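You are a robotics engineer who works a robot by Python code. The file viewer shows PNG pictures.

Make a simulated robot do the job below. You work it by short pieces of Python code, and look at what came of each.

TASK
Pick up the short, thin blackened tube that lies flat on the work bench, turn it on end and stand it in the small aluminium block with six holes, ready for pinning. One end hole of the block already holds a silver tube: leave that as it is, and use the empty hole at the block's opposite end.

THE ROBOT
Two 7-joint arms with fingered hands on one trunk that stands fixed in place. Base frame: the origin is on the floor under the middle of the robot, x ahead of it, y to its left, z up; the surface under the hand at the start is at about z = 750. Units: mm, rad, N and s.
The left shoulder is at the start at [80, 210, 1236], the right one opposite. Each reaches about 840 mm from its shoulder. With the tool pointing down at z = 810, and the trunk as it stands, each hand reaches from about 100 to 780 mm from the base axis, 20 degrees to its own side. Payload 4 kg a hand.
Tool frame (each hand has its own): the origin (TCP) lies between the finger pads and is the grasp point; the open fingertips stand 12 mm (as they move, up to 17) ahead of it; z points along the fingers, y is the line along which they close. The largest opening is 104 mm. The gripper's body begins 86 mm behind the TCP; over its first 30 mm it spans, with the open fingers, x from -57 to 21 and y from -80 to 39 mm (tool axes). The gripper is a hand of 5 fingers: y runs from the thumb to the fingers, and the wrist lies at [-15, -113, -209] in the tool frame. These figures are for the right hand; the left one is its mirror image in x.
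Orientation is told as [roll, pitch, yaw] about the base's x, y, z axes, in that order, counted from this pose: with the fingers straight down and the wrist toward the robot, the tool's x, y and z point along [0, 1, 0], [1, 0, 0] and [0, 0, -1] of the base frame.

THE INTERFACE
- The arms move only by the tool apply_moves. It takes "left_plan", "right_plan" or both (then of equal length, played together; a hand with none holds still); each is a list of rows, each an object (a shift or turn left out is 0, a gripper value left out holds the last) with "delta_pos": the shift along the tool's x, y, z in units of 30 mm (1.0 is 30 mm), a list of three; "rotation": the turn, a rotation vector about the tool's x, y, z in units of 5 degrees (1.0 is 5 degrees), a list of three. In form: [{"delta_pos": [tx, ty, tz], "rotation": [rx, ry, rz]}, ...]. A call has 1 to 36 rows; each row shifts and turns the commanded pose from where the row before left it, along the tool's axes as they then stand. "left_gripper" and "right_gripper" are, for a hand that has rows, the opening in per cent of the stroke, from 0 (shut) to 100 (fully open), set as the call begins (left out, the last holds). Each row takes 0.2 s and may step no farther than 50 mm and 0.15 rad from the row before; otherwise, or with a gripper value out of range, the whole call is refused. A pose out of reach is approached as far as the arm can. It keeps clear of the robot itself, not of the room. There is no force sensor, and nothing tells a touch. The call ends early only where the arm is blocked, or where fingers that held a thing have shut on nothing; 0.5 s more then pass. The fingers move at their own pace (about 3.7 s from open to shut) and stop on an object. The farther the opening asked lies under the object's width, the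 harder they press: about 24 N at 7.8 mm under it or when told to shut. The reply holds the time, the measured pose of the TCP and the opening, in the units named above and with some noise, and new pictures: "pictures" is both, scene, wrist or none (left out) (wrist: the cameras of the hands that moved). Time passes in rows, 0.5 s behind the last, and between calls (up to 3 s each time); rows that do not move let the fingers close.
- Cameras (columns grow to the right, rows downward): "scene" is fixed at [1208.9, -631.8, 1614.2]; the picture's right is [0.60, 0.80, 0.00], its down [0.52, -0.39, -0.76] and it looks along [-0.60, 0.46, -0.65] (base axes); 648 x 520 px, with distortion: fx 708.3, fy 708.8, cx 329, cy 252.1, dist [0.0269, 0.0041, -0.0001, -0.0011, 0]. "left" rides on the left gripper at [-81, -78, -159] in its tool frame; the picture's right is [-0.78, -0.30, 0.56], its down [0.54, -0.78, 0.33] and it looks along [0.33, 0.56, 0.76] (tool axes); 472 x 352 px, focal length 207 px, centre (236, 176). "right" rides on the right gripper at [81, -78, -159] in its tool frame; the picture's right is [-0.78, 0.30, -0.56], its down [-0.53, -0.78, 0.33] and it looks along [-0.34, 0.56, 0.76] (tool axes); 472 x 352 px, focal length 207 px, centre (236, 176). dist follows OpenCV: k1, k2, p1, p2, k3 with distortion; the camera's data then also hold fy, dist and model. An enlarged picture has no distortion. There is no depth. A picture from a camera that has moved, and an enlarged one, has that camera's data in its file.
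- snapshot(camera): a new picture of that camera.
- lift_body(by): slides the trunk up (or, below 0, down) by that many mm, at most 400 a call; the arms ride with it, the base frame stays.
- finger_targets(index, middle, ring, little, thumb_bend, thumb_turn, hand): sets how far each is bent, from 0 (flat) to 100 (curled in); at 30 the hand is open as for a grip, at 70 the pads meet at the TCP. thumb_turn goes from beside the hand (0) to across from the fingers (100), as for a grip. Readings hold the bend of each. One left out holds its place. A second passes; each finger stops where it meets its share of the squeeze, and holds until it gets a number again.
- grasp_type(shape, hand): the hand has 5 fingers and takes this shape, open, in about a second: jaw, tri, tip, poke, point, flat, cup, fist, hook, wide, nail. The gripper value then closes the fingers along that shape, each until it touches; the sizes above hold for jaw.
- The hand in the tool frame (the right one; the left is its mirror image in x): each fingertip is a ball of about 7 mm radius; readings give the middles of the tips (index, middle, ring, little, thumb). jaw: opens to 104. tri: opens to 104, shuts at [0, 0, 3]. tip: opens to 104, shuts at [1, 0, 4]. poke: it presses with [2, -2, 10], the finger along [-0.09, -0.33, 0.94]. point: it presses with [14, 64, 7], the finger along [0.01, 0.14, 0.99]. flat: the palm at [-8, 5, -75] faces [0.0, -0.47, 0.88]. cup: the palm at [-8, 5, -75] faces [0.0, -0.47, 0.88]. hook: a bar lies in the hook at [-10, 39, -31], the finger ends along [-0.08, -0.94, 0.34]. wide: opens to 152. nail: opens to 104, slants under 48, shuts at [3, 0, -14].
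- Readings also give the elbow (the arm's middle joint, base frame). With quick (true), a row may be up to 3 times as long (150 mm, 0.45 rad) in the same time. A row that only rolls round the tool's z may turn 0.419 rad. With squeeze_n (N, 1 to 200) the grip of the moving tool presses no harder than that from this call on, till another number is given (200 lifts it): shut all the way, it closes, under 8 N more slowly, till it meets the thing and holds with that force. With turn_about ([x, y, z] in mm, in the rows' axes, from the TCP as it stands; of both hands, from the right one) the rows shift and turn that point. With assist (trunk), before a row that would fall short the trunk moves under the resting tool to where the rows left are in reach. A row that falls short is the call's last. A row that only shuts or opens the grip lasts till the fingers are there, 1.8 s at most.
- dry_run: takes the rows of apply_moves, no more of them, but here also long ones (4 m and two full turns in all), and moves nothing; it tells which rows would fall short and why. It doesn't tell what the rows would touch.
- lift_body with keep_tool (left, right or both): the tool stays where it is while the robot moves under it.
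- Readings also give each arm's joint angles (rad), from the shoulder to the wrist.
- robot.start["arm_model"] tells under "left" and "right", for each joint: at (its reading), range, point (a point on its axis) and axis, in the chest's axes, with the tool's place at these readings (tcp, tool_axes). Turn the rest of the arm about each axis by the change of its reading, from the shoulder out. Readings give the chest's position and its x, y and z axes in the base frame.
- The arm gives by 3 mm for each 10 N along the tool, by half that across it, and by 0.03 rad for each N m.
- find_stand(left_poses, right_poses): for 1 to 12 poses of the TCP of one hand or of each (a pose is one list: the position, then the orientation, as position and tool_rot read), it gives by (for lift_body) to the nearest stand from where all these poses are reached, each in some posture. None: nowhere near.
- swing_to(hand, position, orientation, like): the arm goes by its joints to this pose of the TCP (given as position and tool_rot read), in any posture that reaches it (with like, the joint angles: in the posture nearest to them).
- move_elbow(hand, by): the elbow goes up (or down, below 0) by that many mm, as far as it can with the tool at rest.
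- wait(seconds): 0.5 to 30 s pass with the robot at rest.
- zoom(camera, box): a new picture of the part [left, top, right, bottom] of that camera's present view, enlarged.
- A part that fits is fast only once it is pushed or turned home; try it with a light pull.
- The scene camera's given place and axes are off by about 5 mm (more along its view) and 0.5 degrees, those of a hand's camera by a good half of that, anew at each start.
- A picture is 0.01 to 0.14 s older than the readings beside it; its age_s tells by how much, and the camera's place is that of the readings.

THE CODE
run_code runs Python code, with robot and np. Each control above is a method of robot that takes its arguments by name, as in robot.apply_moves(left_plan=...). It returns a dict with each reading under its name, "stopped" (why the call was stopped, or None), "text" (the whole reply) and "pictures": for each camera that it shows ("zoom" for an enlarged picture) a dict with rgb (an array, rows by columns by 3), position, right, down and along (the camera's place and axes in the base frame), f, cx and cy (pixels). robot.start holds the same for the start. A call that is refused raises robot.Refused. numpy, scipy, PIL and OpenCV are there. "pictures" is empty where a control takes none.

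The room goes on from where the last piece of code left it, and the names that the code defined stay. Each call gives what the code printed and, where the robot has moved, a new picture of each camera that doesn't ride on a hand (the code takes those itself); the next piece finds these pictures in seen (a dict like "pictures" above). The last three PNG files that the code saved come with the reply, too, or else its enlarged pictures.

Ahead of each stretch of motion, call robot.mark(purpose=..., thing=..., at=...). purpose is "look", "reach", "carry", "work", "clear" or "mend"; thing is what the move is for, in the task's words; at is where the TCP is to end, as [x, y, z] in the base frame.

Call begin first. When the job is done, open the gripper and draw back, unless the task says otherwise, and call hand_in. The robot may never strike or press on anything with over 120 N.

Request:
begin()

```text
The code runs in /workdir/runs/start0.
time: 0.0
left_position: [573.8, 130.5, 1018.6]
left_tool_rot: [-0.001, 0.003, -0.002]
left_finger_gap: 103.7
left_shape: jaw
left_bend: [30.0, 30.0, 30.0, 30.0, 30.0, 97.0]
left_fingertips: [[-5.6, 58.5, 2.8], [11.2, 59.2, 3.3], [27.9, 60.2, -0.1], [43.2, 57.0, -19.0], [0.5, -58.8, 2.3]]
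left_joint angles: [-0.112, 0.738, -0.075, 1.63, -0.061, -1.73, 0.155]
left_elbow: [266.0, 190.8, 1001.3]
right_position: [461.6, -313.1, 1039.3]
right_tool_rot: [0.005, 0.002, 0.001]
right_finger_gap: 103.7
right_shape: jaw
right_bend: [30.0, 30.0, 30.0, 30.0, 30.0, 97.0]
right_fingertips: [[6.6, 58.2, 3.5], [-10.9, 58.9, 3.9], [-28.3, 58.3, 0.1], [-43.1, 57.3, -18.7], [0.3, -59.4, 2.2]]
right_joint angles: [0.379, 0.618, 0.045, 2.007, 0.25, -2.011, -0.246]
right_elbow: [227.0, -268.6, 980.7]
trunk travel left (down, up): [-611.0, 229.0]
chest position: [4.2, -0.5, 1235.9]
chest axes: [[1.0, -0.0002, -0.0027], [0.0002, 1.0, 0.0005], [0.0027, -0.0005, 1.0]]
at 0 s; pictures: scene
```

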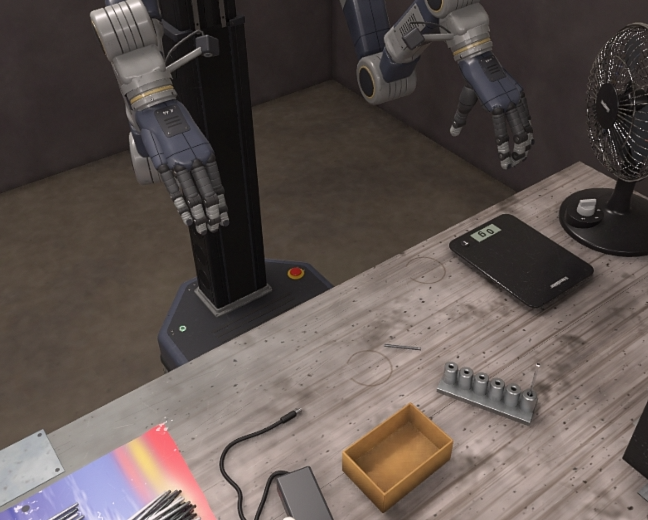

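```python
from PIL import Image
print(robot.start.keys())
print(robot.start['arm_model'])
r=robot.zoom(camera='scene',box=[360,300,570,460])
z0=r['pictures']['zoom']
print({k:v for k,v in z0.items() if k!='rgb'}, z0['rgb'].shape)
r=robot.zoom(camera='scene',box=[350,305,458,392])
z1=r['pictures']['zoom']
r=robot.zoom(camera='scene',box=[434,345,546,435])
z2=r['pictures']['zoom']
print(r['text'])
```

```text
dict_keys(['stopped', 'text', 'time', 'left_position', 'left_tool_rot', 'left_finger_gap', 'left_shape', 'left_bend', 'left_fingertips', 'left_joint angles', 'left_elbow', 'right_position', 'right_tool_rot', 'right_finger_gap', 'right_shape', 'right_bend', 'right_fingertips', 'right_joint angles', 'right_elbow', 'trunk travel left (down, up)', 'chest position', 'chest axes', 'pictures', 'arm_model'])
{'left': {'at': [-0.11257, 0.73915, -0.0754, 1.62944, -0.06109, -1.72875, 0.15533], 'range': [[-1.8675, 1.8675], [-1.15192, 2.16421], [-2.56563, 2.56563], [0.03491, 2.56563], [-2.86234, 2.86234], [-2.00713, 2.00713], [-3.00197, 3.00197]], 'point': [[76.5, 210.6, 70.2], [76.7, 210.6, 0.2], [137.1, 203.8, -66.2], [263.6, 191.0, -234.4], [314.8, 178.0, -151.8], [453.8, 146.9, -5.8], [496.2, 146.8, -61.5]], 'axis': [[-0.0027, 0.0005, 1.0], [-0.1123, -0.9937, 0.0002], [-0.6713, 0.076, 0.7373], [-0.1672, -0.9846, -0.0507], [-0.6815, 0.1526, -0.7158], [-0.1233, -0.988, -0.0932], [-0.6052, 0.0004, 0.7961]], 'slides': [False, False, False, False, False, False, False], 'tcp': [568.2, 131.8, -214.5], 'tool_axes': [[0.0002, 1.0, -0.0004], [1.0, -0.0002, 0.0043], [0.0043, -0.0004, -1.0]]}, 'right': {'at': [0.37961, 0.61767, 0.0452, 2.00661, 0.24906, -2.01027, -0.24592], 'range': [[-1.8675, 1.8675], [-1.15192, 2.16421], [-2.56563, 2.56563], [0.03491, 2.56563], [-2.86234, 2.86234], [-2.00713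, 2.00713], [-3.00197, 3.00197]], 'point': [[76.5, -209.4, 70.4], [76.7, -209.4, 0.4], [125.3, -228.7, -72.8], [224.0, -267.0, -255.3], [250.3, -281.4, -161.9], [340.3, -326.4, 15.5], [382.6, -326.4, -40.2]], 'axis': [[0.0027, -0.0005, -1.0], [-0.3705, -0.9288, -0.0005], [0.5401, -0.215, -0.8137], [-0.4043, -0.9142, -0.0268], [0.4411, -0.2205, 0.8699], [-0.1942, -0.9698, -0.1474], [0.6052, -0.0002, -0.7961]], 'slides': [False, False, False, False, False, False, False], 'tcp': [454.6, -311.4, -193.2], 'tool_axes': [[0.0005, 1.0, 0.0001], [1.0, -0.0005, 0.0043], [0.0043, 0.0001, -1.0]]}}
{'position': array([1208.9, -631.8, 1614.2]), 'right': array([0.6021, 0.7984, 0.    ]), 'down': array([ 0.5212, -0.393 , -0.7575]), 'along': array([-0.6048,  0.4561, -0.6528]), 'f': 2191.4, 'cx': -96.1, 'cy': -134.8, 'age_s': 0.041} (520, 648, 3)
5.79 times; it has an f, cx and cy of its own
at 0 s; pictures: 002_zoom.png, 003_zoom.png, 004_zoom.png
```

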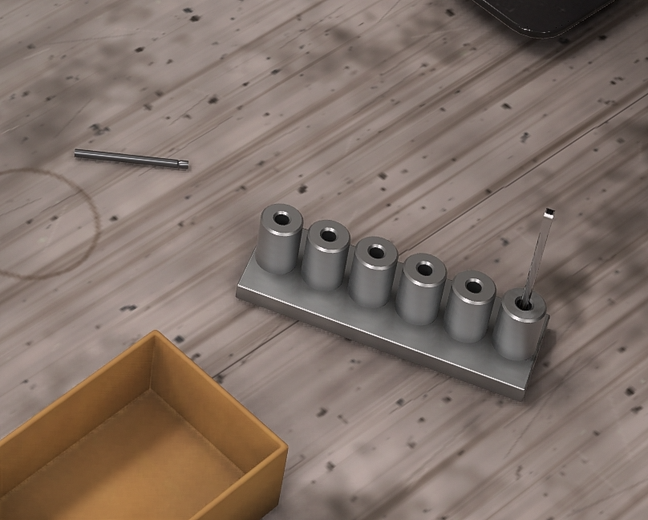

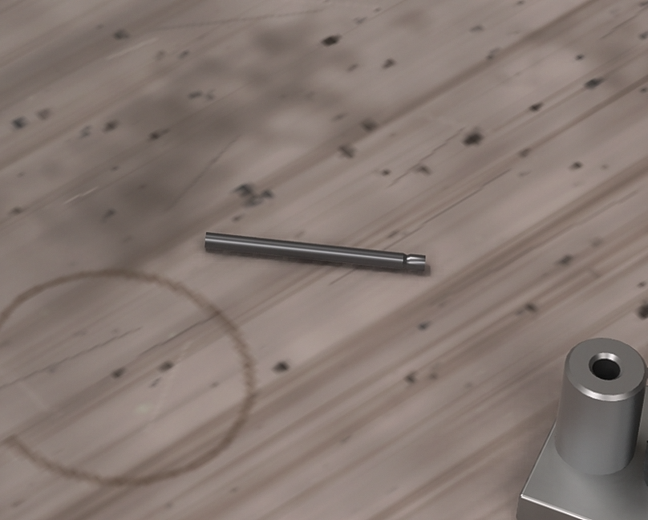

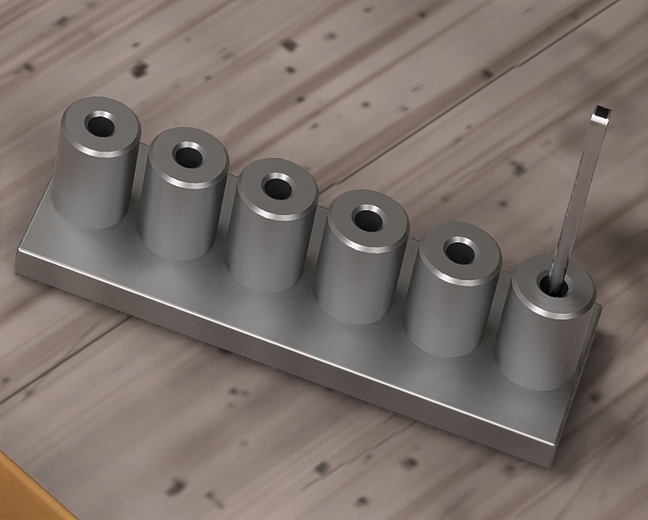

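```python
import cv2
def show(p,name,scale=1):
    im=Image.fromarray(p['rgb'] if isinstance(p,dict) else p)
    if scale!=1: im=im.resize((int(im.width*scale),int(im.height*scale)),Image.LANCZOS)
    im.save(name)
def ray(p,u,v):
    d=np.array(p['along'])+np.array(p['right'])*(u-p['cx'])/p['f']+np.array(p['down'])*(v-p['cy'])/p.get('fy',p['f'])
    return np.array(p['position'],float),d/np.linalg.norm(d)
def onz(p,u,v,z):
    o,d=ray(p,u,v); return o+d*(z-o[2])/d[2]
def proj(p,X):
    d=np.array(X,float)-np.array(p['position']); w=d@np.array(p['along'])
    return np.array([p['cx']+p['f']*(d@np.array(p['right']))/w,p['cy']+p.get('fy',p['f'])*(d@np.array(p['down']))/w])
def tri(rays):
    A=np.zeros((3,3));b=np.zeros(3)
    for o,d in rays:
        M=np.eye(3)-np.outer(d,d);A+=M;b+=M@o
    X=np.linalg.solve(A,b)
    return X,[float(np.linalg.norm(np.cross(X-o,d))) for o,d in rays]
np.set_printoptions(precision=3,suppress=True)
L0=robot.snapshot(camera='left')['pictures']['left']
R0=robot.snapshot(camera='right')['pictures']['right']
show(L0,'l.png',2);show(R0,'r.png',2)
print({k:v for k,v in L0.items() if k!='rgb'})
print({k:v for k,v in R0.items() if k!='rgb'})
print(onz(z1,205,241,752.5),onz(z1,426,263,752.5))
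print(onz(z2,100,124,790),onz(z2,554,285,790))
for c in [(17,275),(550,468)]: print(onz(z2,*c,750))
```

```text
{'position': array([ 496.4,   49.8, 1176.7]), 'right': array([-0.296, -0.776, -0.557]), 'down': array([-0.776,  0.535, -0.334]), 'along': array([ 0.557,  0.334, -0.761]), 'f': 207.1, 'cx': 236.0, 'cy': 176.0, 'age_s': 0.034}
{'position': array([ 381.7, -233.7, 1198.4]), 'right': array([ 0.297, -0.776,  0.556]), 'down': array([-0.778, -0.534, -0.331]), 'along': array([ 0.553, -0.335, -0.763]), 'f': 207.1, 'cx': 236.0, 'cy': 176.0, 'age_s': 0.037}
[648.299 -97.452 752.5  ] [690.086 -55.102 752.5  ]
[765.118 -67.609 790.   ] [870.804 -13.704 790.   ]
[767.299 -93.778 750.   ]
[892.072 -28.734 750.   ]
at 0 s; pictures: l.png, r.png
```

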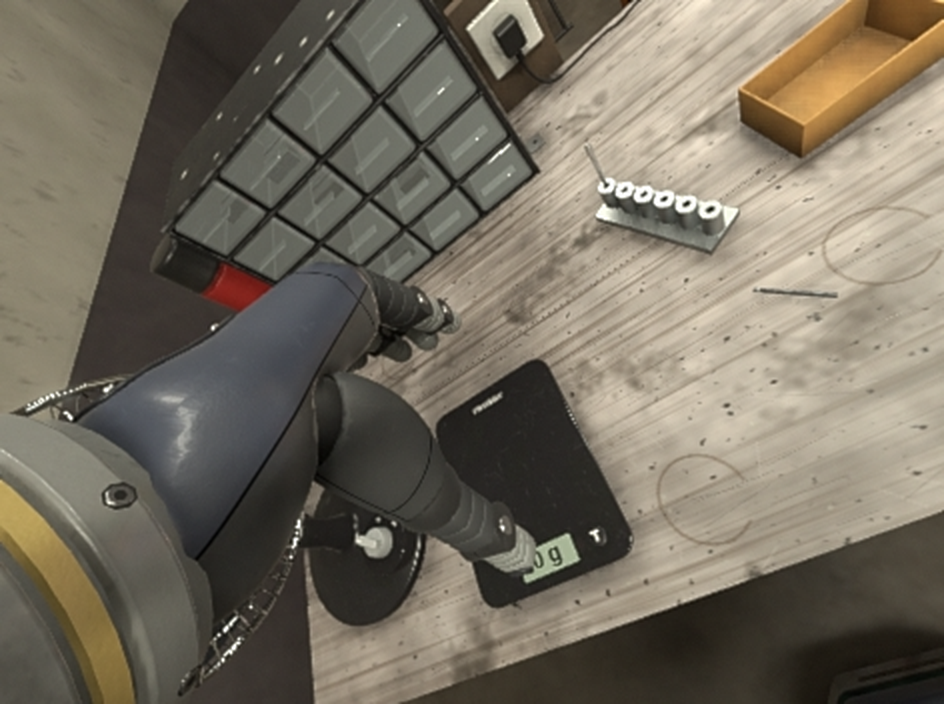

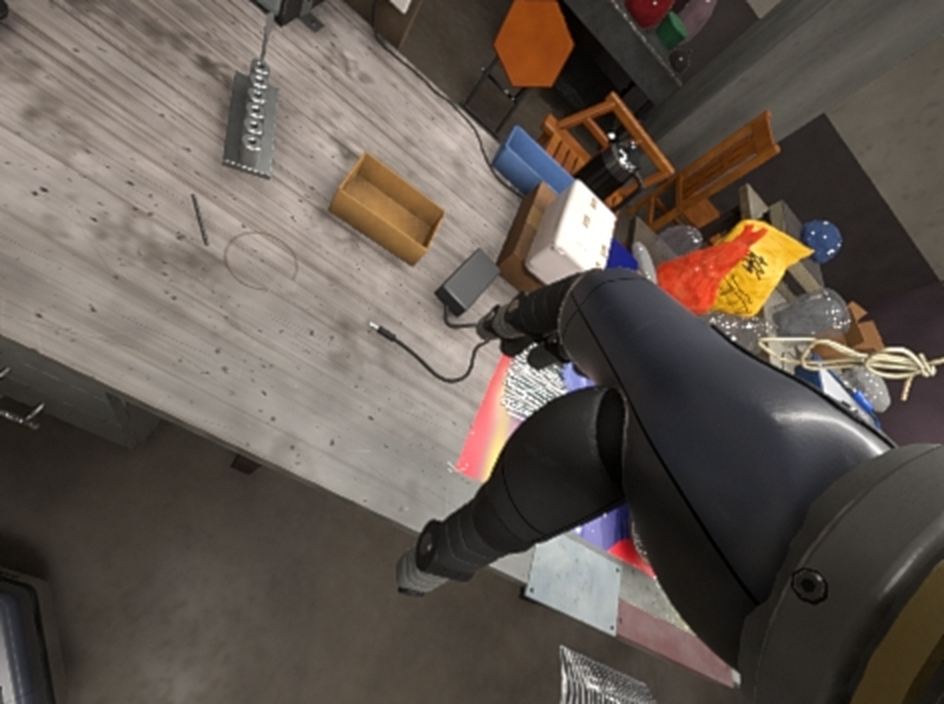

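```python
def zoom(cam,box): return robot.zoom(camera=cam,box=[float(b) for b in box])['pictures']['zoom']
Lb=zoom('left',[290,66,380,133]); Lt=zoom('left',[358,117,437,176])
print(Lb['rgb'].shape)
show(Lb,'a.png',2);show(Lt,'b.png',2)
show(zoom('scene',[380,330,425,366]),'c.png',1.5)
```

```text
(352, 472, 3)
at 0 s; pictures: a.png, b.png, c.png
```

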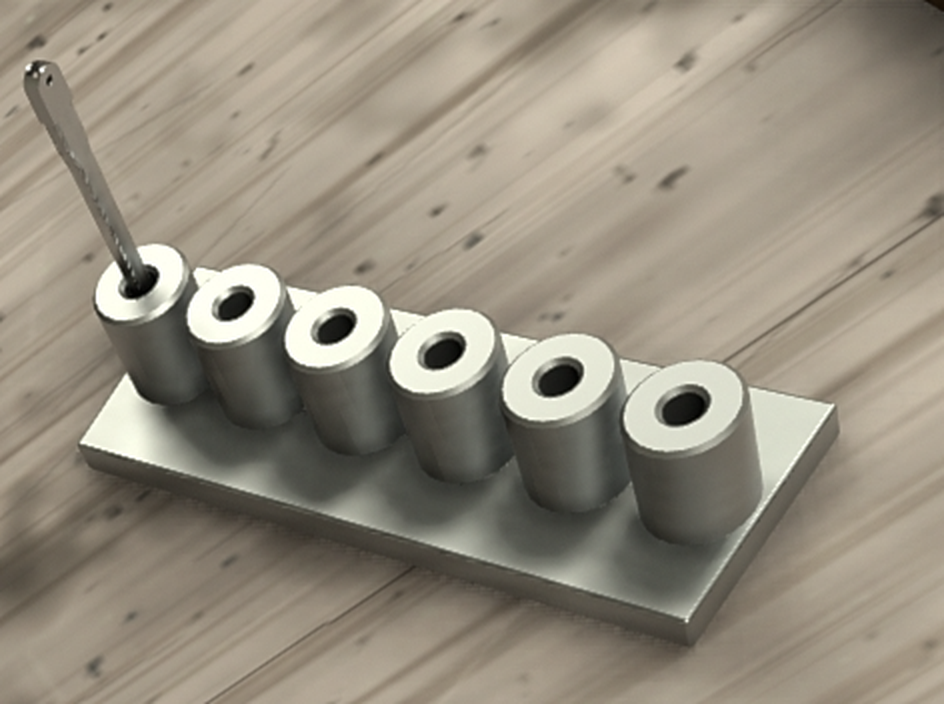

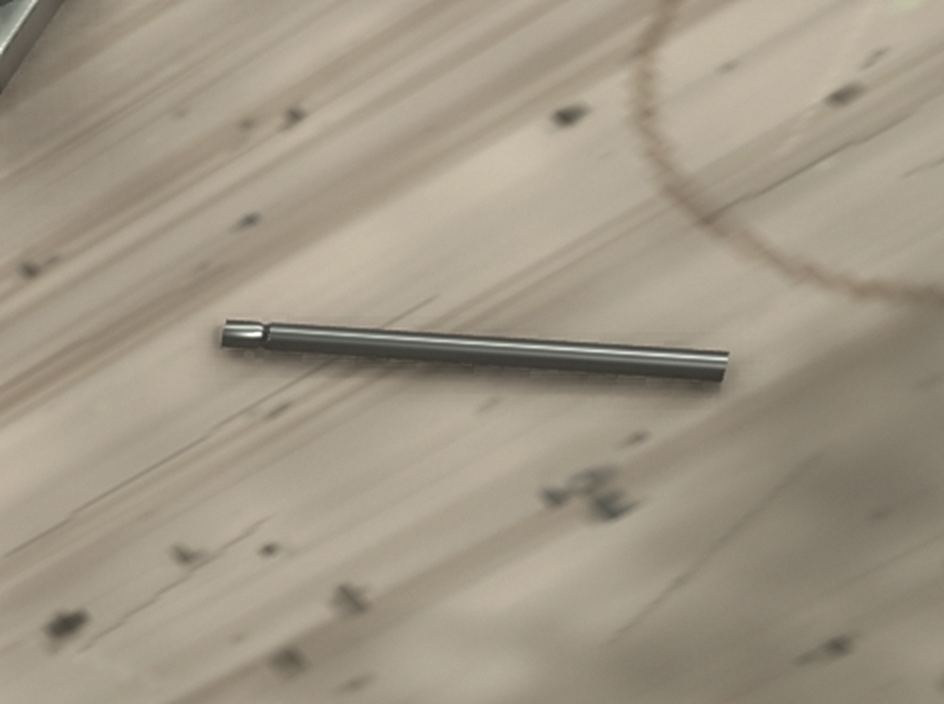

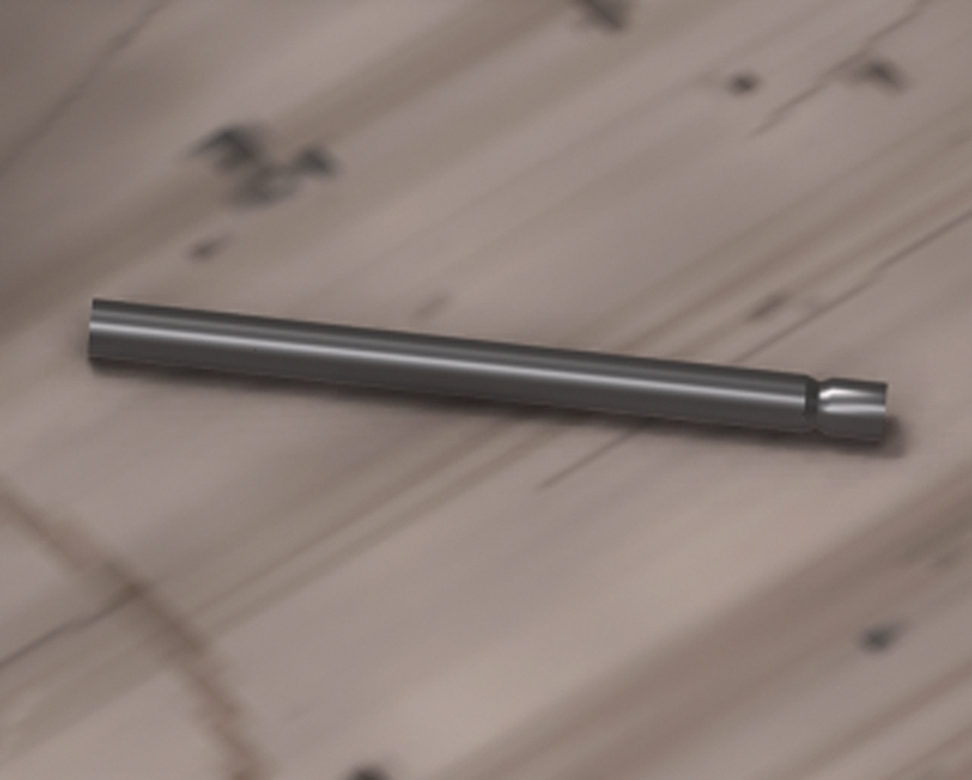

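```python
Rb=zoom('right',[70,5,187,92]); Rt=zoom('right',[60,80,139,139])
show(Rb,'a.png',2);show(Rt,'b.png',2)
```

```text
at 0 s; pictures: a.png, b.png
```

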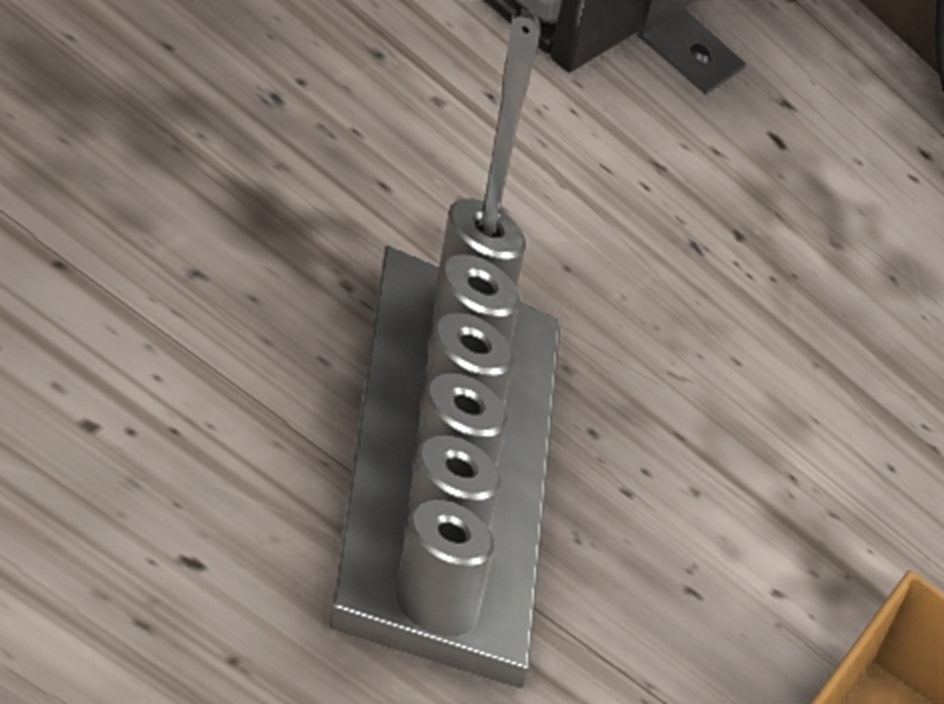

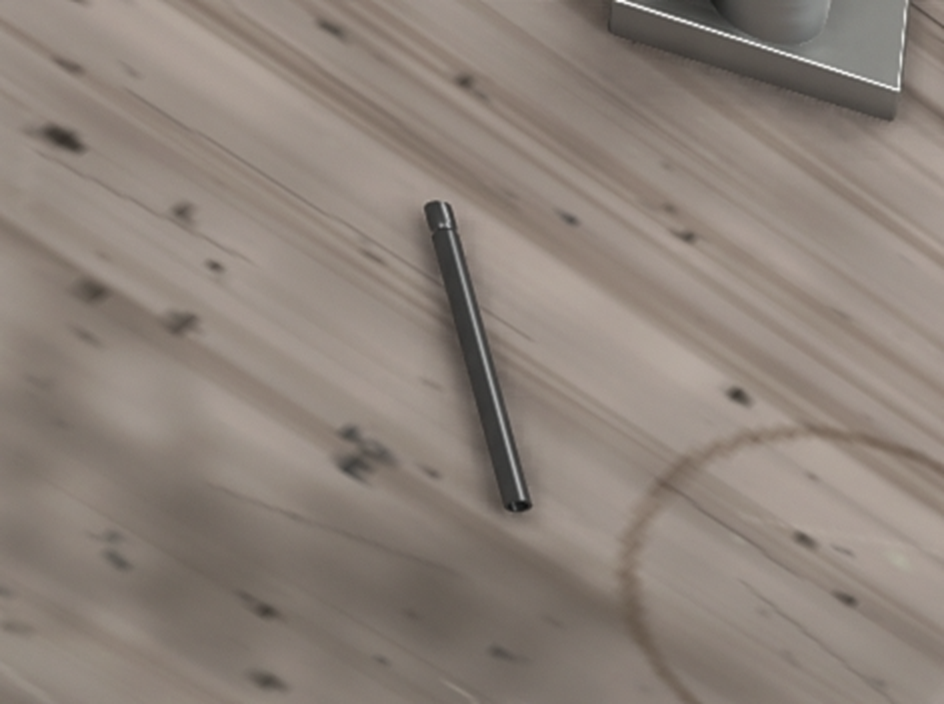

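```python
obs={
'tA':[(z1,205.5,241.5),(Lt,726/2,366/2),(Rt,517/2,506/2)],
'tB':[(z1,426,263),(Lt,223/2,333/2),(Rt,437/2,207/2)],
'spot1':[(z1,281,367),(Lt,568/2,116/2),(Rt,738/2,396/2)],
'spot2':[(z1,473,138),(Lt,66/2,624/2),(Rt,60/2,137/2)],
'spot3':[(z1,386,172),(Lt,268/2,549/2),(Rt,215/2,266/2)],
'c1':[(z2,17,275),(Lb,838/2,432/2),(Rb,523/2,686/2)],
'c1t':[(z2,19,248),(Lb,835/2,405/2),(Rb,527/2,666/2)],
}
for i,(a,b,c) in enumerate(zip([(100,124),(188,155),(277,186),(368,218),(460,250),(554,285)],[(683,405),(559,377),(442,350),(334,325),(233,303),(139,281)],[(452,529),(460,463),(467,401),(474,340),(481,282),(488,226)])):
    obs['h%d'%(i+1)]=[(z2,*a),(Lb,b[0]/2,b[1]/2),(Rb,c[0]/2,c[1]/2)]
for k,v in obs.items():
    rs=[ray(*o) for o in v]
    X,e=tri(rs); print(k,X,np.array(e),tri(rs[1:])[0], tri(rs[1:])[1])
```

```text
tA [638.753 -97.977 741.879] [7.417 5.278 6.891] [ 636.784 -101.417  741.117] [4.765021808147756, 4.7650218081478455]
tB [682.042 -54.829 742.255] [6.398 5.011 6.46 ] [680.411 -57.771 741.474] [4.732438507630364, 4.7324385076302145]
spot1 [ 684.808 -110.022  741.056] [6.9   4.746 6.838] [ 683.909 -113.337  738.77 ] [4.642683531059041, 4.642683531059043]
spot2 [653.674 -10.069 738.926] [6.074 5.405 6.339] [651.426 -13.035 739.574] [4.952052518507463, 4.952052518507932]
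spot3 [648.495 -38.929 739.16 ] [6.567 5.229 6.5  ] [646.609 -41.984 738.782] [4.807990084912393, 4.807990084912326]
c1 [761.729 -95.142 742.208] [5.956 4.283 6.177] [761.15  -97.908 740.229] [4.322682768230179, 4.322682768230376]
c1t [760.87  -94.874 752.265] [5.925 4.251 6.306] [760.663 -97.654 749.831] [4.394837656875834, 4.39483765687586]
h1 [759.952 -67.726 782.548] [4.858 4.372 5.78 ] [758.843 -69.939 781.743] [4.465869917791337, 4.46586991779123]
h2 [781.507 -56.729 782.845] [4.521 4.194 5.51 ] [780.34  -58.777 782.236] [4.304045412200863, 4.304045412200421]
h3 [802.969 -45.685 783.081] [4.176 4.29  5.696] [802.284 -47.541 782.067] [4.560972324908913, 4.5609723249088345]
h4 [824.529 -34.647 783.345] [3.878 4.316 5.684] [823.914 -36.351 782.38 ] [4.637189354858619, 4.637189354858461]
h5 [845.924 -23.581 783.488] [3.641 4.268 5.7  ] [845.882 -25.105 782.059] [4.672571332189662, 4.672571332189885]
h6 [867.719 -12.661 783.363] [3.328 4.384 5.745] [867.752 -14.022 782.01 ] [4.814543514187541, 4.8145435141878705]
at 0 s; pictures: none, as the robot has not moved
```

```python
from scipy.spatial.transform import Rotation as Ro
from scipy.optimize import least_squares
for p in (L0,Lb,Lt): print(p['position'],p['along'].tolist(),p['f'])
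S0=robot.snapshot(camera='scene')['pictures']['scene']
for n,c in dict(edge1=(165,373),edge2=(333,287),edge3=(580,162),scale1=(449,245),scale2=(535,308),box1=(410,405),box2=(452,442)).items(): print(n,onz(S0,*c,748 if 'edge' in n else 770))
R_base=np.array([[0,1,0],[1,0,0],[0,0,-1.]]).T
def rot2R(rpy): return Ro.from_euler('xyz',rpy).as_matrix()@R_base
def R2rot(R): return Ro.from_matrix(R@R_base.T).as_euler('xyz')
def Rz(d): return Ro.from_euler('z',d,degrees=True).as_matrix()
def Ry(d): return Ro.from_euler('y',d,degrees=True).as_matrix()
def Rx(d): return Ro.from_euler('x',d,degrees=True).as_matrix()
def pose(p,R): return [float(a) for a in list(p)+list(R2rot(R))]
def Rplace(hand,phi,al):
    zh=np.array([np.cos(np.radians(phi)),np.sin(np.radians(phi)),0]);up=np.array([0,0,1.]);a=np.radians(al)
    z=zh*np.cos(a)-up*np.sin(a); x=(up*np.cos(a)+zh*np.sin(a))*(1 if hand=='right' else -1)
    return np.array([x,np.cross(z,x),z]).T
for al in (0,10,20):
    Rr=Rz(-45)@R_base@Ry(-al); Rl=Rz(-45)@R_base@Ry(al)
    print(al,Rr[:,2],Rl[:,2])
    print(' right',robot.find_stand(right_poses=[pose([672,-65,742],Rr),pose([767,-61,815],Rplace('right',45,al))])['text'])
    for phi in(-50,-30,-10):
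        print(' left',phi,robot.find_stand(left_poses=[pose([649,-88,742],Rl),pose([768,-73,815],Rplace('left',phi,al))])['text'])
```

```text
[ 496.4   49.8 1176.7] [0.557, 0.3336, -0.7606] 207.1
[ 496.4   49.8 1176.7] [0.557, 0.3336, -0.7606] 1086.2
[ 496.4   49.8 1176.7] [0.557, 0.3336, -0.7606] 1235.7
edge1 [ 483.038 -405.611  748.   ]
edge2 [486.244 -77.94  748.   ]
edge3 [496.516 596.246 748.   ]
scale1 [544.212 147.096 770.   ]
scale2 [748.518 146.964 770.   ]
box1 [ 770.861 -153.306  770.   ]
box2 [ 853.163 -148.95   770.   ]
0 [ 0.  0. -1.] [ 0.  0. -1.]
 right by: -300.0
 left -50 by: -300.0
 left -30 by: -300.0
 left -10 by: None
10 [-0.123 -0.123 -0.985] [ 0.123  0.123 -0.985]
 right by: None
 left -50 by: -300.0
 left -30 by: -300.0
 left -10 by: None
20 [-0.242 -0.242 -0.94 ] [ 0.242  0.242 -0.94 ]
 right by: None
 left -50 by: -300.0
 left -30 by: -300.0
 left -10 by: None
at 0 s; pictures: scene
```

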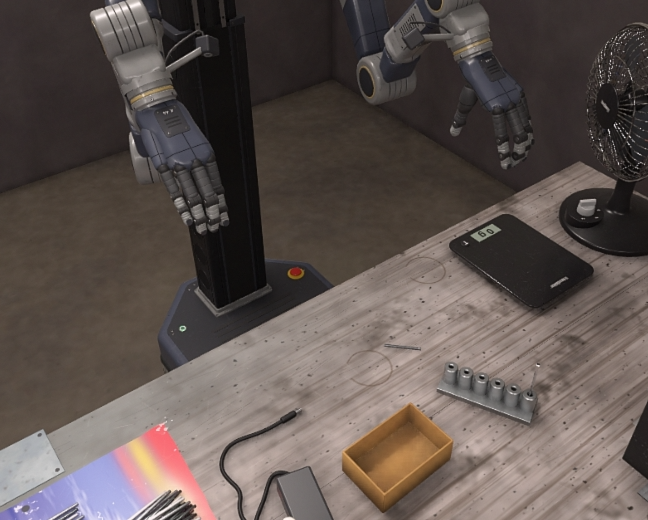

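```python
def zoom_at(cam,P,X,mag=6):
    u,v=proj(P,X); H,W=P['rgb'].shape[:2]; w,h=W/mag,H/mag
    l=min(max(u-w/2,0),W-w); t=min(max(v-h/2,0),H-h)
    return zoom(cam,[l,t,l+w,t+h])
def projN(p,X):
    d=X-np.array(p['position']); w=d@np.array(p['along'])
    return np.stack([p['cx']+p['f']*(d@np.array(p['right']))/w,p['cy']+p.get('fy',p['f'])*(d@np.array(p['down']))/w],-1)
def ortho(p,c,half,res=0.5):
    g=np.arange(-half,half+res/2,res); XX,YY=np.meshgrid(c[0]+g,c[1]+g)
    uv=projN(p,np.stack([XX,YY,np.full_like(XX,c[2])],-1)).astype(np.float32)
    gray=cv2.cvtColor(p['rgb'],cv2.COLOR_RGB2GRAY).astype(np.float32)
    o=cv2.remap(gray,uv[...,0]-0.5,uv[...,1]-0.5,cv2.INTER_LINEAR,borderMode=cv2.BORDER_REPLICATE)
    o=np.log(o+10); return cv2.GaussianBlur(o,(0,0),0.6/res)-cv2.GaussianBlur(o,(0,0),4/res)
def match(pa,pb,c,h=18,s=22,res=0.5):
    A=ortho(pa,c,h,res);B=ortho(pb,c,h+s,res)
    m=cv2.matchTemplate(B,A,cv2.TM_CCOEFF_NORMED); _,mx,_,(i,j)=cv2.minMaxLoc(m)
    if not(0<i<m.shape[1]-1 and 0<j<m.shape[0]-1): return 0,None
    di=0.5*(m[j,i-1]-m[j,i+1])/(m[j,i-1]-2*m[j,i]+m[j,i+1]); dj=0.5*(m[j-1,i]-m[j+1,i])/(m[j-1,i]-2*m[j,i]+m[j+1,i])
    return mx,np.array([(i+di)*res-s,(j+dj)*res-s,0])
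tiles={}
def inside(P,X,m=12):
    u,v=proj(P,X);H,W=P['rgb'].shape[:2];return m<u<W-m and m<v<H-m
for x in (540,620,700,800,900):
  for y in (-260,-160,-20,80):
    c=np.array([x,y,745.])
    if x>=800 and y<0: continue
    t={'c':c,'scene':zoom_at('scene',S0,c)}
    out=[]
    for cam,P in(('left',L0),('right',R0)):
        if inside(P,c):
            t[cam]=zoom_at(cam,P,c,5); t[cam+'_m']=match(t['scene'],t[cam],c); out.append((cam,round(t[cam+'_m'][0],2),t[cam+'_m'][1]))
    tiles[(x,y)]=t; print(x,y,out)
show(zoom_at('scene',S0,[574,135,1025]),'a.png',1.5); Sl=zoom_at('scene',S0,[574,135,1025]); Sr=zoom_at('scene',S0,[510,-325,1045]);show(Sr,'b.png',1.5)
```

```text
540 -260 [('right', 0.88, array([-17.383, -13.262,   0.   ]))]
540 -160 [('right', 0.92, array([-18.748, -10.394,   0.   ]))]
540 -20 [('left', 0.93, array([-9.357, -5.751,  0.   ])), ('right', 0.92, array([-20.15,  -7.01,   0.  ]))]
540 80 [('left', 0.76, array([-10.115,  -3.708,   0.   ]))]
620 -260 [('right', 0.92, array([-15.034, -12.466,   0.   ]))]
620 -160 [('right', 0.95, array([-15.93,  -9.82,   0.  ]))]
620 -20 [('left', 0.95, array([-6.945, -5.703,  0.   ])), ('right', 0.96, array([-18.001,  -7.134,   0.   ]))]
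620 80 [('left', 0.85, array([-7.635, -3.196,  0.   ]))]
700 -260 [('right', 0.94, array([-12.868, -12.648,   0.   ]))]
700 -160 [('left', 0.97, array([-2.878, -9.032,  0.   ])), ('right', 0.98, array([-14.021, -10.092,   0.   ]))]
700 -20 [('left', 0.94, array([-3.919, -5.818,  0.   ])), ('right', 0.95, array([-15.637,  -7.45 ,   0.   ]))]
700 80 [('left', 0.91, array([-4.711, -3.463,  0.   ])), ('right', 0.93, array([-16.805,  -5.843,   0.   ]))]
800 80 [('left', 0.96, array([-1.535, -3.382,  0.   ])), ('right', 0.98, array([-14.975,  -6.188,   0.   ]))]
900 80 [('left', 0.94, array([ 2.097, -3.346,  0.   ]))]
at 0 s; pictures: a.png, b.png
```

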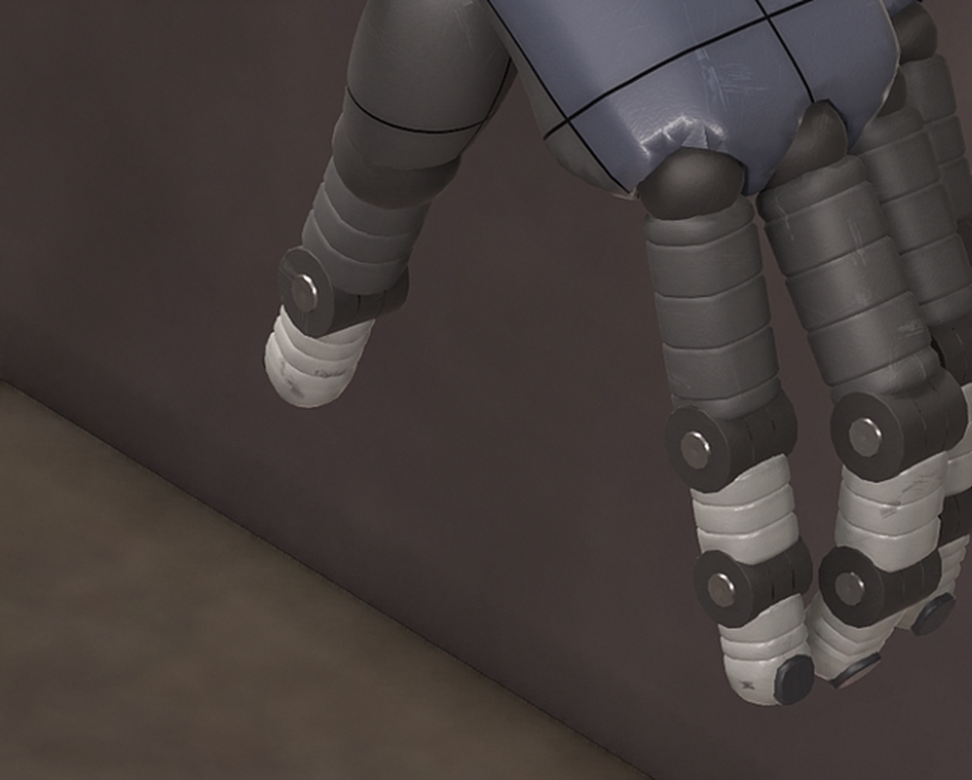

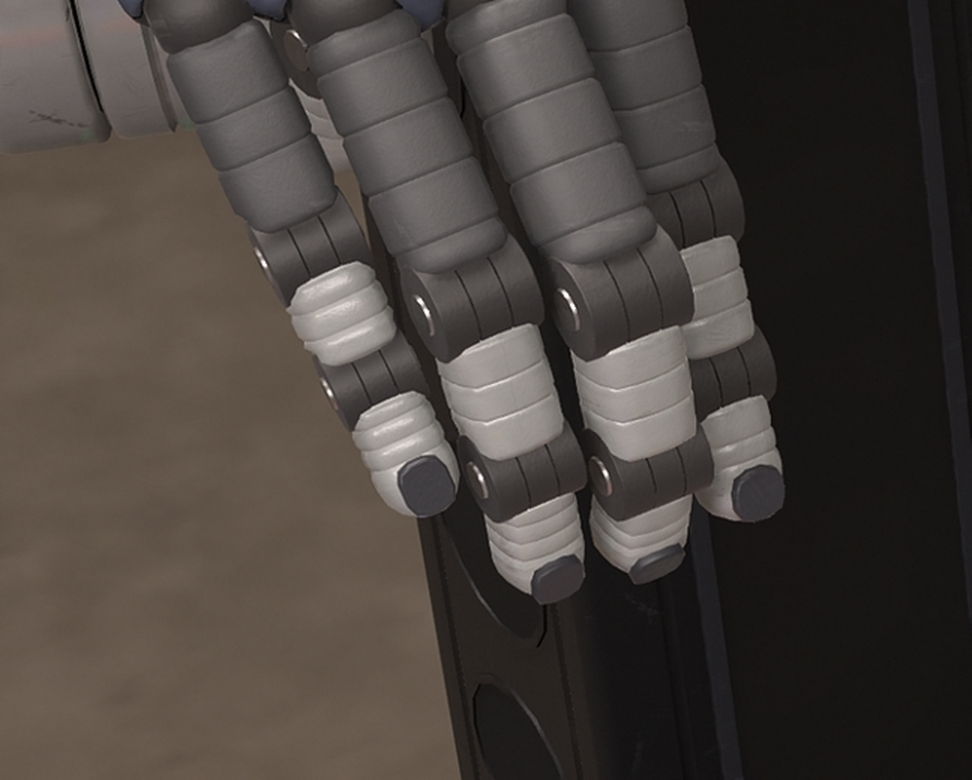

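```python
st=robot.start
def tipsW(s,hand): return np.array(s[hand+'_position'])+np.array(s[hand+'_fingertips'])@rot2R(s[hand+'_tool_rot']).T
def overlay(p,pts,name,scale=2,r=7):
    im=cv2.resize(p['rgb'],None,fx=scale,fy=scale,interpolation=cv2.INTER_CUBIC).copy()
    for X in pts:
        u=proj(p,X)*scale; d=(np.array(X)-p['position'])@p['along']
        if r: cv2.circle(im,(int(u[0]),int(u[1])),int(r*p['f']/d*scale),(255,0,0),1)
        cv2.circle(im,(int(u[0]),int(u[1])),2,(255,0,0),-1)
    Image.fromarray(im).save(name); return im
a=overlay(Sl,tipsW(st,'left'),'a.png',1);b=overlay(Sr,tipsW(st,'right'),'a.png',1); show(np.hstack([a,b]),'a.png')
Li=zoom_at('left',L0,tipsW(st,'left')[0]);Lth=zoom_at('left',L0,tipsW(st,'left')[4])
Ri=zoom_at('right',R0,tipsW(st,'right')[0]);Rth=zoom_at('right',R0,tipsW(st,'right')[4])
show(np.vstack([np.hstack([overlay(p,tipsW(st,'left'),'b.png',1) for p in (Li,Lth)]),np.hstack([overlay(p,tipsW(st,'right'),'b.png',1) for p in (Ri,Rth)])]),'b.png')
```

```text
at 0 s; pictures: a.png, b.png
```

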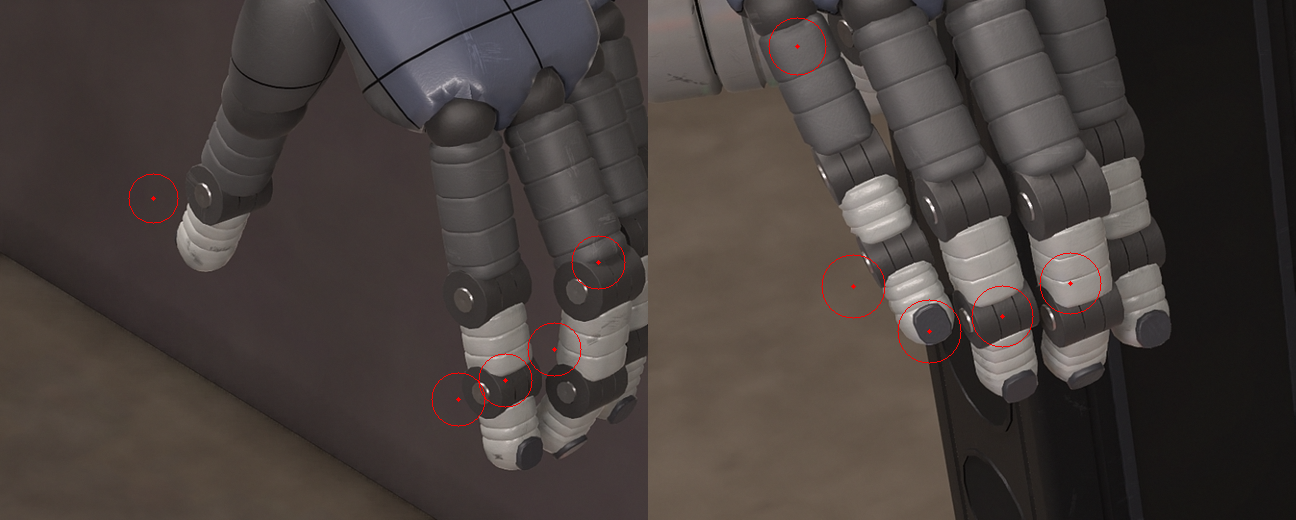

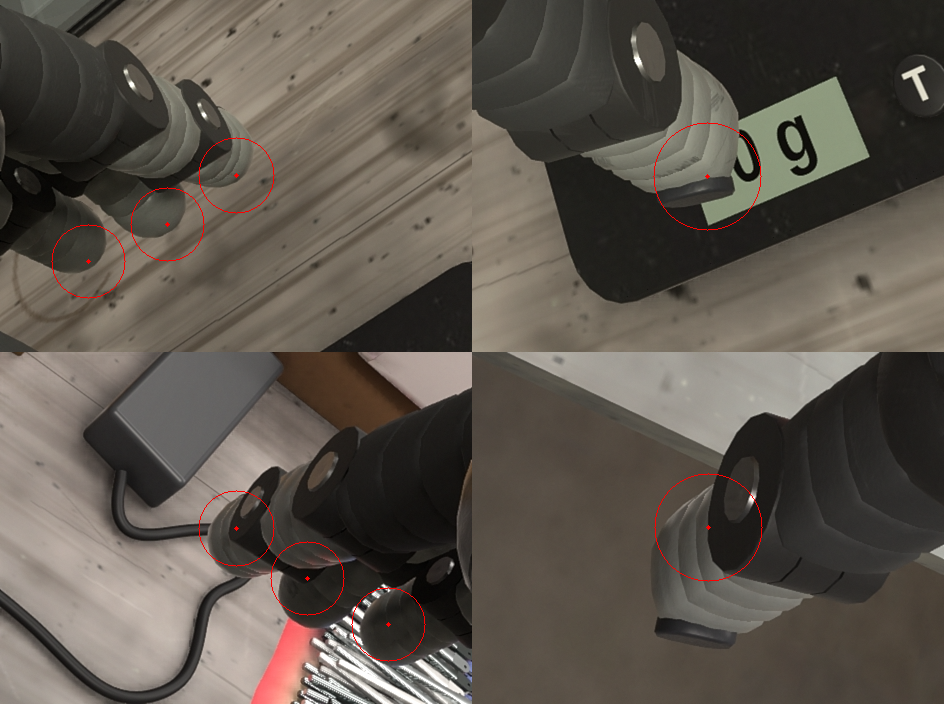

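```python
def Rcam(p): 
    M=np.array([p['right'],p['down'],p['along']],float).T; U,_,Vt=np.linalg.svd(M); return U@Vt
CAL={c:np.zeros(6) for c in('scene','left','right')}
def fix(p,cam,cal=None):
    c=CAL[cam] if cal is None else cal
    R=Rcam(p); R2=R@Ro.from_rotvec(c[3:]).as_matrix()
    q=dict(p); q['position']=np.array(p['position'])+R@c[:3]; q['right'],q['down'],q['along']=R2.T; return q
# tracks: list of dict(obs=[(cam,p,u,v,sig_mm,shot)], plane=bool, known=X or None)
tracks=[]
for k,v in obs.items():
    tracks.append(dict(name=k,obs=[(c,o[0],o[1],o[2],0.4,0) for c,o in zip(('scene','left','right'),v)],plane=k.startswith('spot')))
for k,t in tiles.items():
    o=[('scene',t['scene'],*proj(t['scene'],t['c']),0.2,0)]
    for cam in('left','right'):
        if cam in t and t[cam+'_m'][0]>0.8: o.append((cam,t[cam],*proj(t[cam],t['c']+t[cam+'_m'][1]),0.2,0))
    if len(o)>1: tracks.append(dict(name=k,obs=o,plane=True))
TL,TR=tipsW(st,'left'),tipsW(st,'right')
for cam,p,u,v,X in [('scene',Sl,206,243,TL[4]),('scene',Sl,510,443,TL[0]),('scene',Sr,273,318,TR[3]),('scene',Sr,355,368,TR[2]),('scene',Sr,426,354,TR[1]),('scene',Sr,492,320,TR[0]),
  ('left',Li,214,152,TL[0]),('left',Li,147,203,TL[1]),('left',Li,68,238,TL[2]),('left',Lth,213,138,TL[4]),('right',Ri,246,189,TR[0]),('right',Ri,317,240,TR[1]),('right',Rth,234,226,TR[4])]:
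    tracks.append(dict(name='tip',obs=[(cam,p,u,v,1.5,0)],known=X))
cams=['scene','left','right']
def BA(verbose=True):
    global ZT,SHOT
    shots=sorted({(o[0],o[5]) for t in tracks for o in t['obs'] if o[0]!='scene'})
    pre=[[(o[0],np.array(o[1]['position'],float),Rcam(o[1]),np.array([(o[2]-o[1]['cx'])/o[1]['f'],(o[3]-o[1]['cy'])/o[1]['f'],1]),o[4],o[5]) for o in t['obs']] for t in tracks]
    def res(x,out=None):
        r=[]; cal={}
        for i,c in enumerate(cams):
            v=x[6*i:6*i+6]; r+=list(v/(np.array([5,5,9,.009,.009,.009]) if c=='scene' else np.array([3,3,5,.005,.005,.005])))
        for i,s in enumerate(shots):
            v=x[19+6*i:25+6*i]; r+=list(v/np.array([.3,.3,.3,.002,.002,.002])); w=v+x[6*cams.index(s[0]):6*cams.index(s[0])+6]; cal[s]=(w[:3],Ro.from_rotvec(w[3:]).as_matrix())
        cs=(x[:3],Ro.from_rotvec(x[3:6]).as_matrix())
        z=750+x[18]; r.append(x[18]/10)
        for t,pr in zip(tracks,pre):
            rs=[]
            for c,o,R,d,sg,sh in pr:
                a,b=cs if c=='scene' else cal[(c,sh)]; dd=R@b@d; rs.append((o+R@a,dd/np.linalg.norm(dd),sg))
            if t.get('known') is not None: X=t['known']
            else:
                A=np.zeros((3,3));b=np.zeros(3)
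                for o,d,sg in rs:
                    M=(np.eye(3)-np.outer(d,d))/sg**2;A+=M;b+=M@o
                if t['plane']: A[2,2]+=1e5;b[2]+=1e5*z
                X=np.linalg.solve(A,b)
            e=[np.cross(X-o,d) for o,d,sg in rs]
            for ee,(o,d,sg) in zip(e,rs): r+=list(ee/sg)
            if out is not None: t['X']=X; out.append((t['name'],X,np.linalg.norm(e,axis=1)))
        return np.array(r)
    n=19+6*len(shots); sc=np.array(([1,1,1,.002,.002,.002]*3)+[1]+[1,1,1,.002,.002,.002]*len(shots))
    s=least_squares(res,np.zeros(n),x_scale=sc); out=[];res(s.x,out)
    for i,c in enumerate(cams): CAL[c]=s.x[6*i:6*i+6]; print(c,CAL[c][:3],np.degrees(CAL[c][3:]))
    SHOT={sh:s.x[19+6*i:25+6*i]+CAL[sh[0]] for i,sh in enumerate(shots)}
    ZT=750+s.x[18]; print('ZT',ZT,'+-',np.sqrt(np.linalg.inv(s.jac.T@s.jac)[18,18]),'cost',2*s.cost)
    for o in out:
        if verbose or o[0] in('tA','tB','h1','h6'): print(*o)
BA()
```

```text
scene [ -1.604  -0.124 -10.897] [ 0.465 -0.686 -0.082]
left [ 3.103  2.88  -2.609] [-0.237  0.183  0.028]
right [-0.403 -1.548  4.539] [ 0.31  -0.177  0.187]
ZT 749.9298016386726 +- 1.0821511101562562 cost 31.64941016297988
tA [ 630.456 -101.176  751.77 ] [0.123 0.158 0.235]
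tB [672.885 -58.516 752.211] [0.043 0.049 0.068]
spot1 [ 675.986 -112.727  749.93 ] [0.167 0.19  0.044]
spot2 [644.739 -14.854 749.93 ] [0.286 0.329 0.21 ]
spot3 [639.756 -43.173 749.93 ] [0.217 0.173 0.049]
c1 [752.077 -97.604 750.024] [0.127 0.343 0.302]
c1t [751.2   -97.33  759.942] [0.094 0.131 0.132]
h1 [750.006 -70.573 790.178] [0.266 0.148 0.134]
h2 [771.344 -59.603 790.252] [0.239 0.132 0.285]
h3 [792.621 -48.582 790.259] [0.226 0.162 0.086]
h4 [814.019 -37.564 790.292] [0.189 0.136 0.124]
h5 [835.276 -26.515 790.209] [0.124 0.178 0.061]
h6 [856.958 -15.603 789.855] [0.134 0.209 0.125]
(540, -260) [ 525.657 -269.624  749.93 ] [0.171 0.135]
(540, -160) [ 524.48  -168.487  749.93 ] [0.045 0.047]
(540, -20) [523.112 -26.968 749.93 ] [0.041 0.022 0.01 ]
(620, -260) [ 606.882 -268.917  749.93 ] [0.108 0.099]
(620, -160) [ 606.02 -167.93  749.93] [0.184 0.196]
(620, -20) [604.382 -26.746 749.93 ] [0.158 0.09  0.053]
(620, 80) [603.513  74.227 749.93 ] [0.099 0.068]
(700, -260) [ 688.084 -268.734  749.93 ] [0.187 0.197]
(700, -160) [ 687.15  -167.772  749.93 ] [0.069 0.029 0.083]
(700, -20) [685.888 -26.689 749.93 ] [0.082 0.012 0.079]
(700, 80) [684.957  74.101 749.93 ] [0.106 0.027 0.05 ]
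(800, 80) [786.181  74.264 749.93 ] [0.104 0.082 0.048]
(900, 80) [887.377  74.39  749.93 ] [0.09  0.068]
tip [ 514.994  131.115 1016.476] [0.475]
tip [ 632.28  124.78 1015.63] [0.858]
tip [ 518.98  -356.236 1057.67 ] [1.57]
tip [ 519.928 -341.341 1038.942] [0.805]
tip [ 520.503 -323.921 1035.228] [0.503]
tip [ 519.786 -306.424 1035.717] [0.422]
tip [ 632.28  124.78 1015.63] [0.518]
tip [ 633.012  141.578 1015.111] [0.029]
tip [ 634.056  158.28  1018.491] [0.522]
tip [ 514.994  131.115 1016.476] [1.112]
tip [ 519.786 -306.424 1035.717] [0.577]
tip [ 520.503 -323.921 1035.228] [0.336]
tip [ 402.195 -312.848 1037.22 ] [1.313]
at 0 s; pictures: none, as the robot has not moved
```

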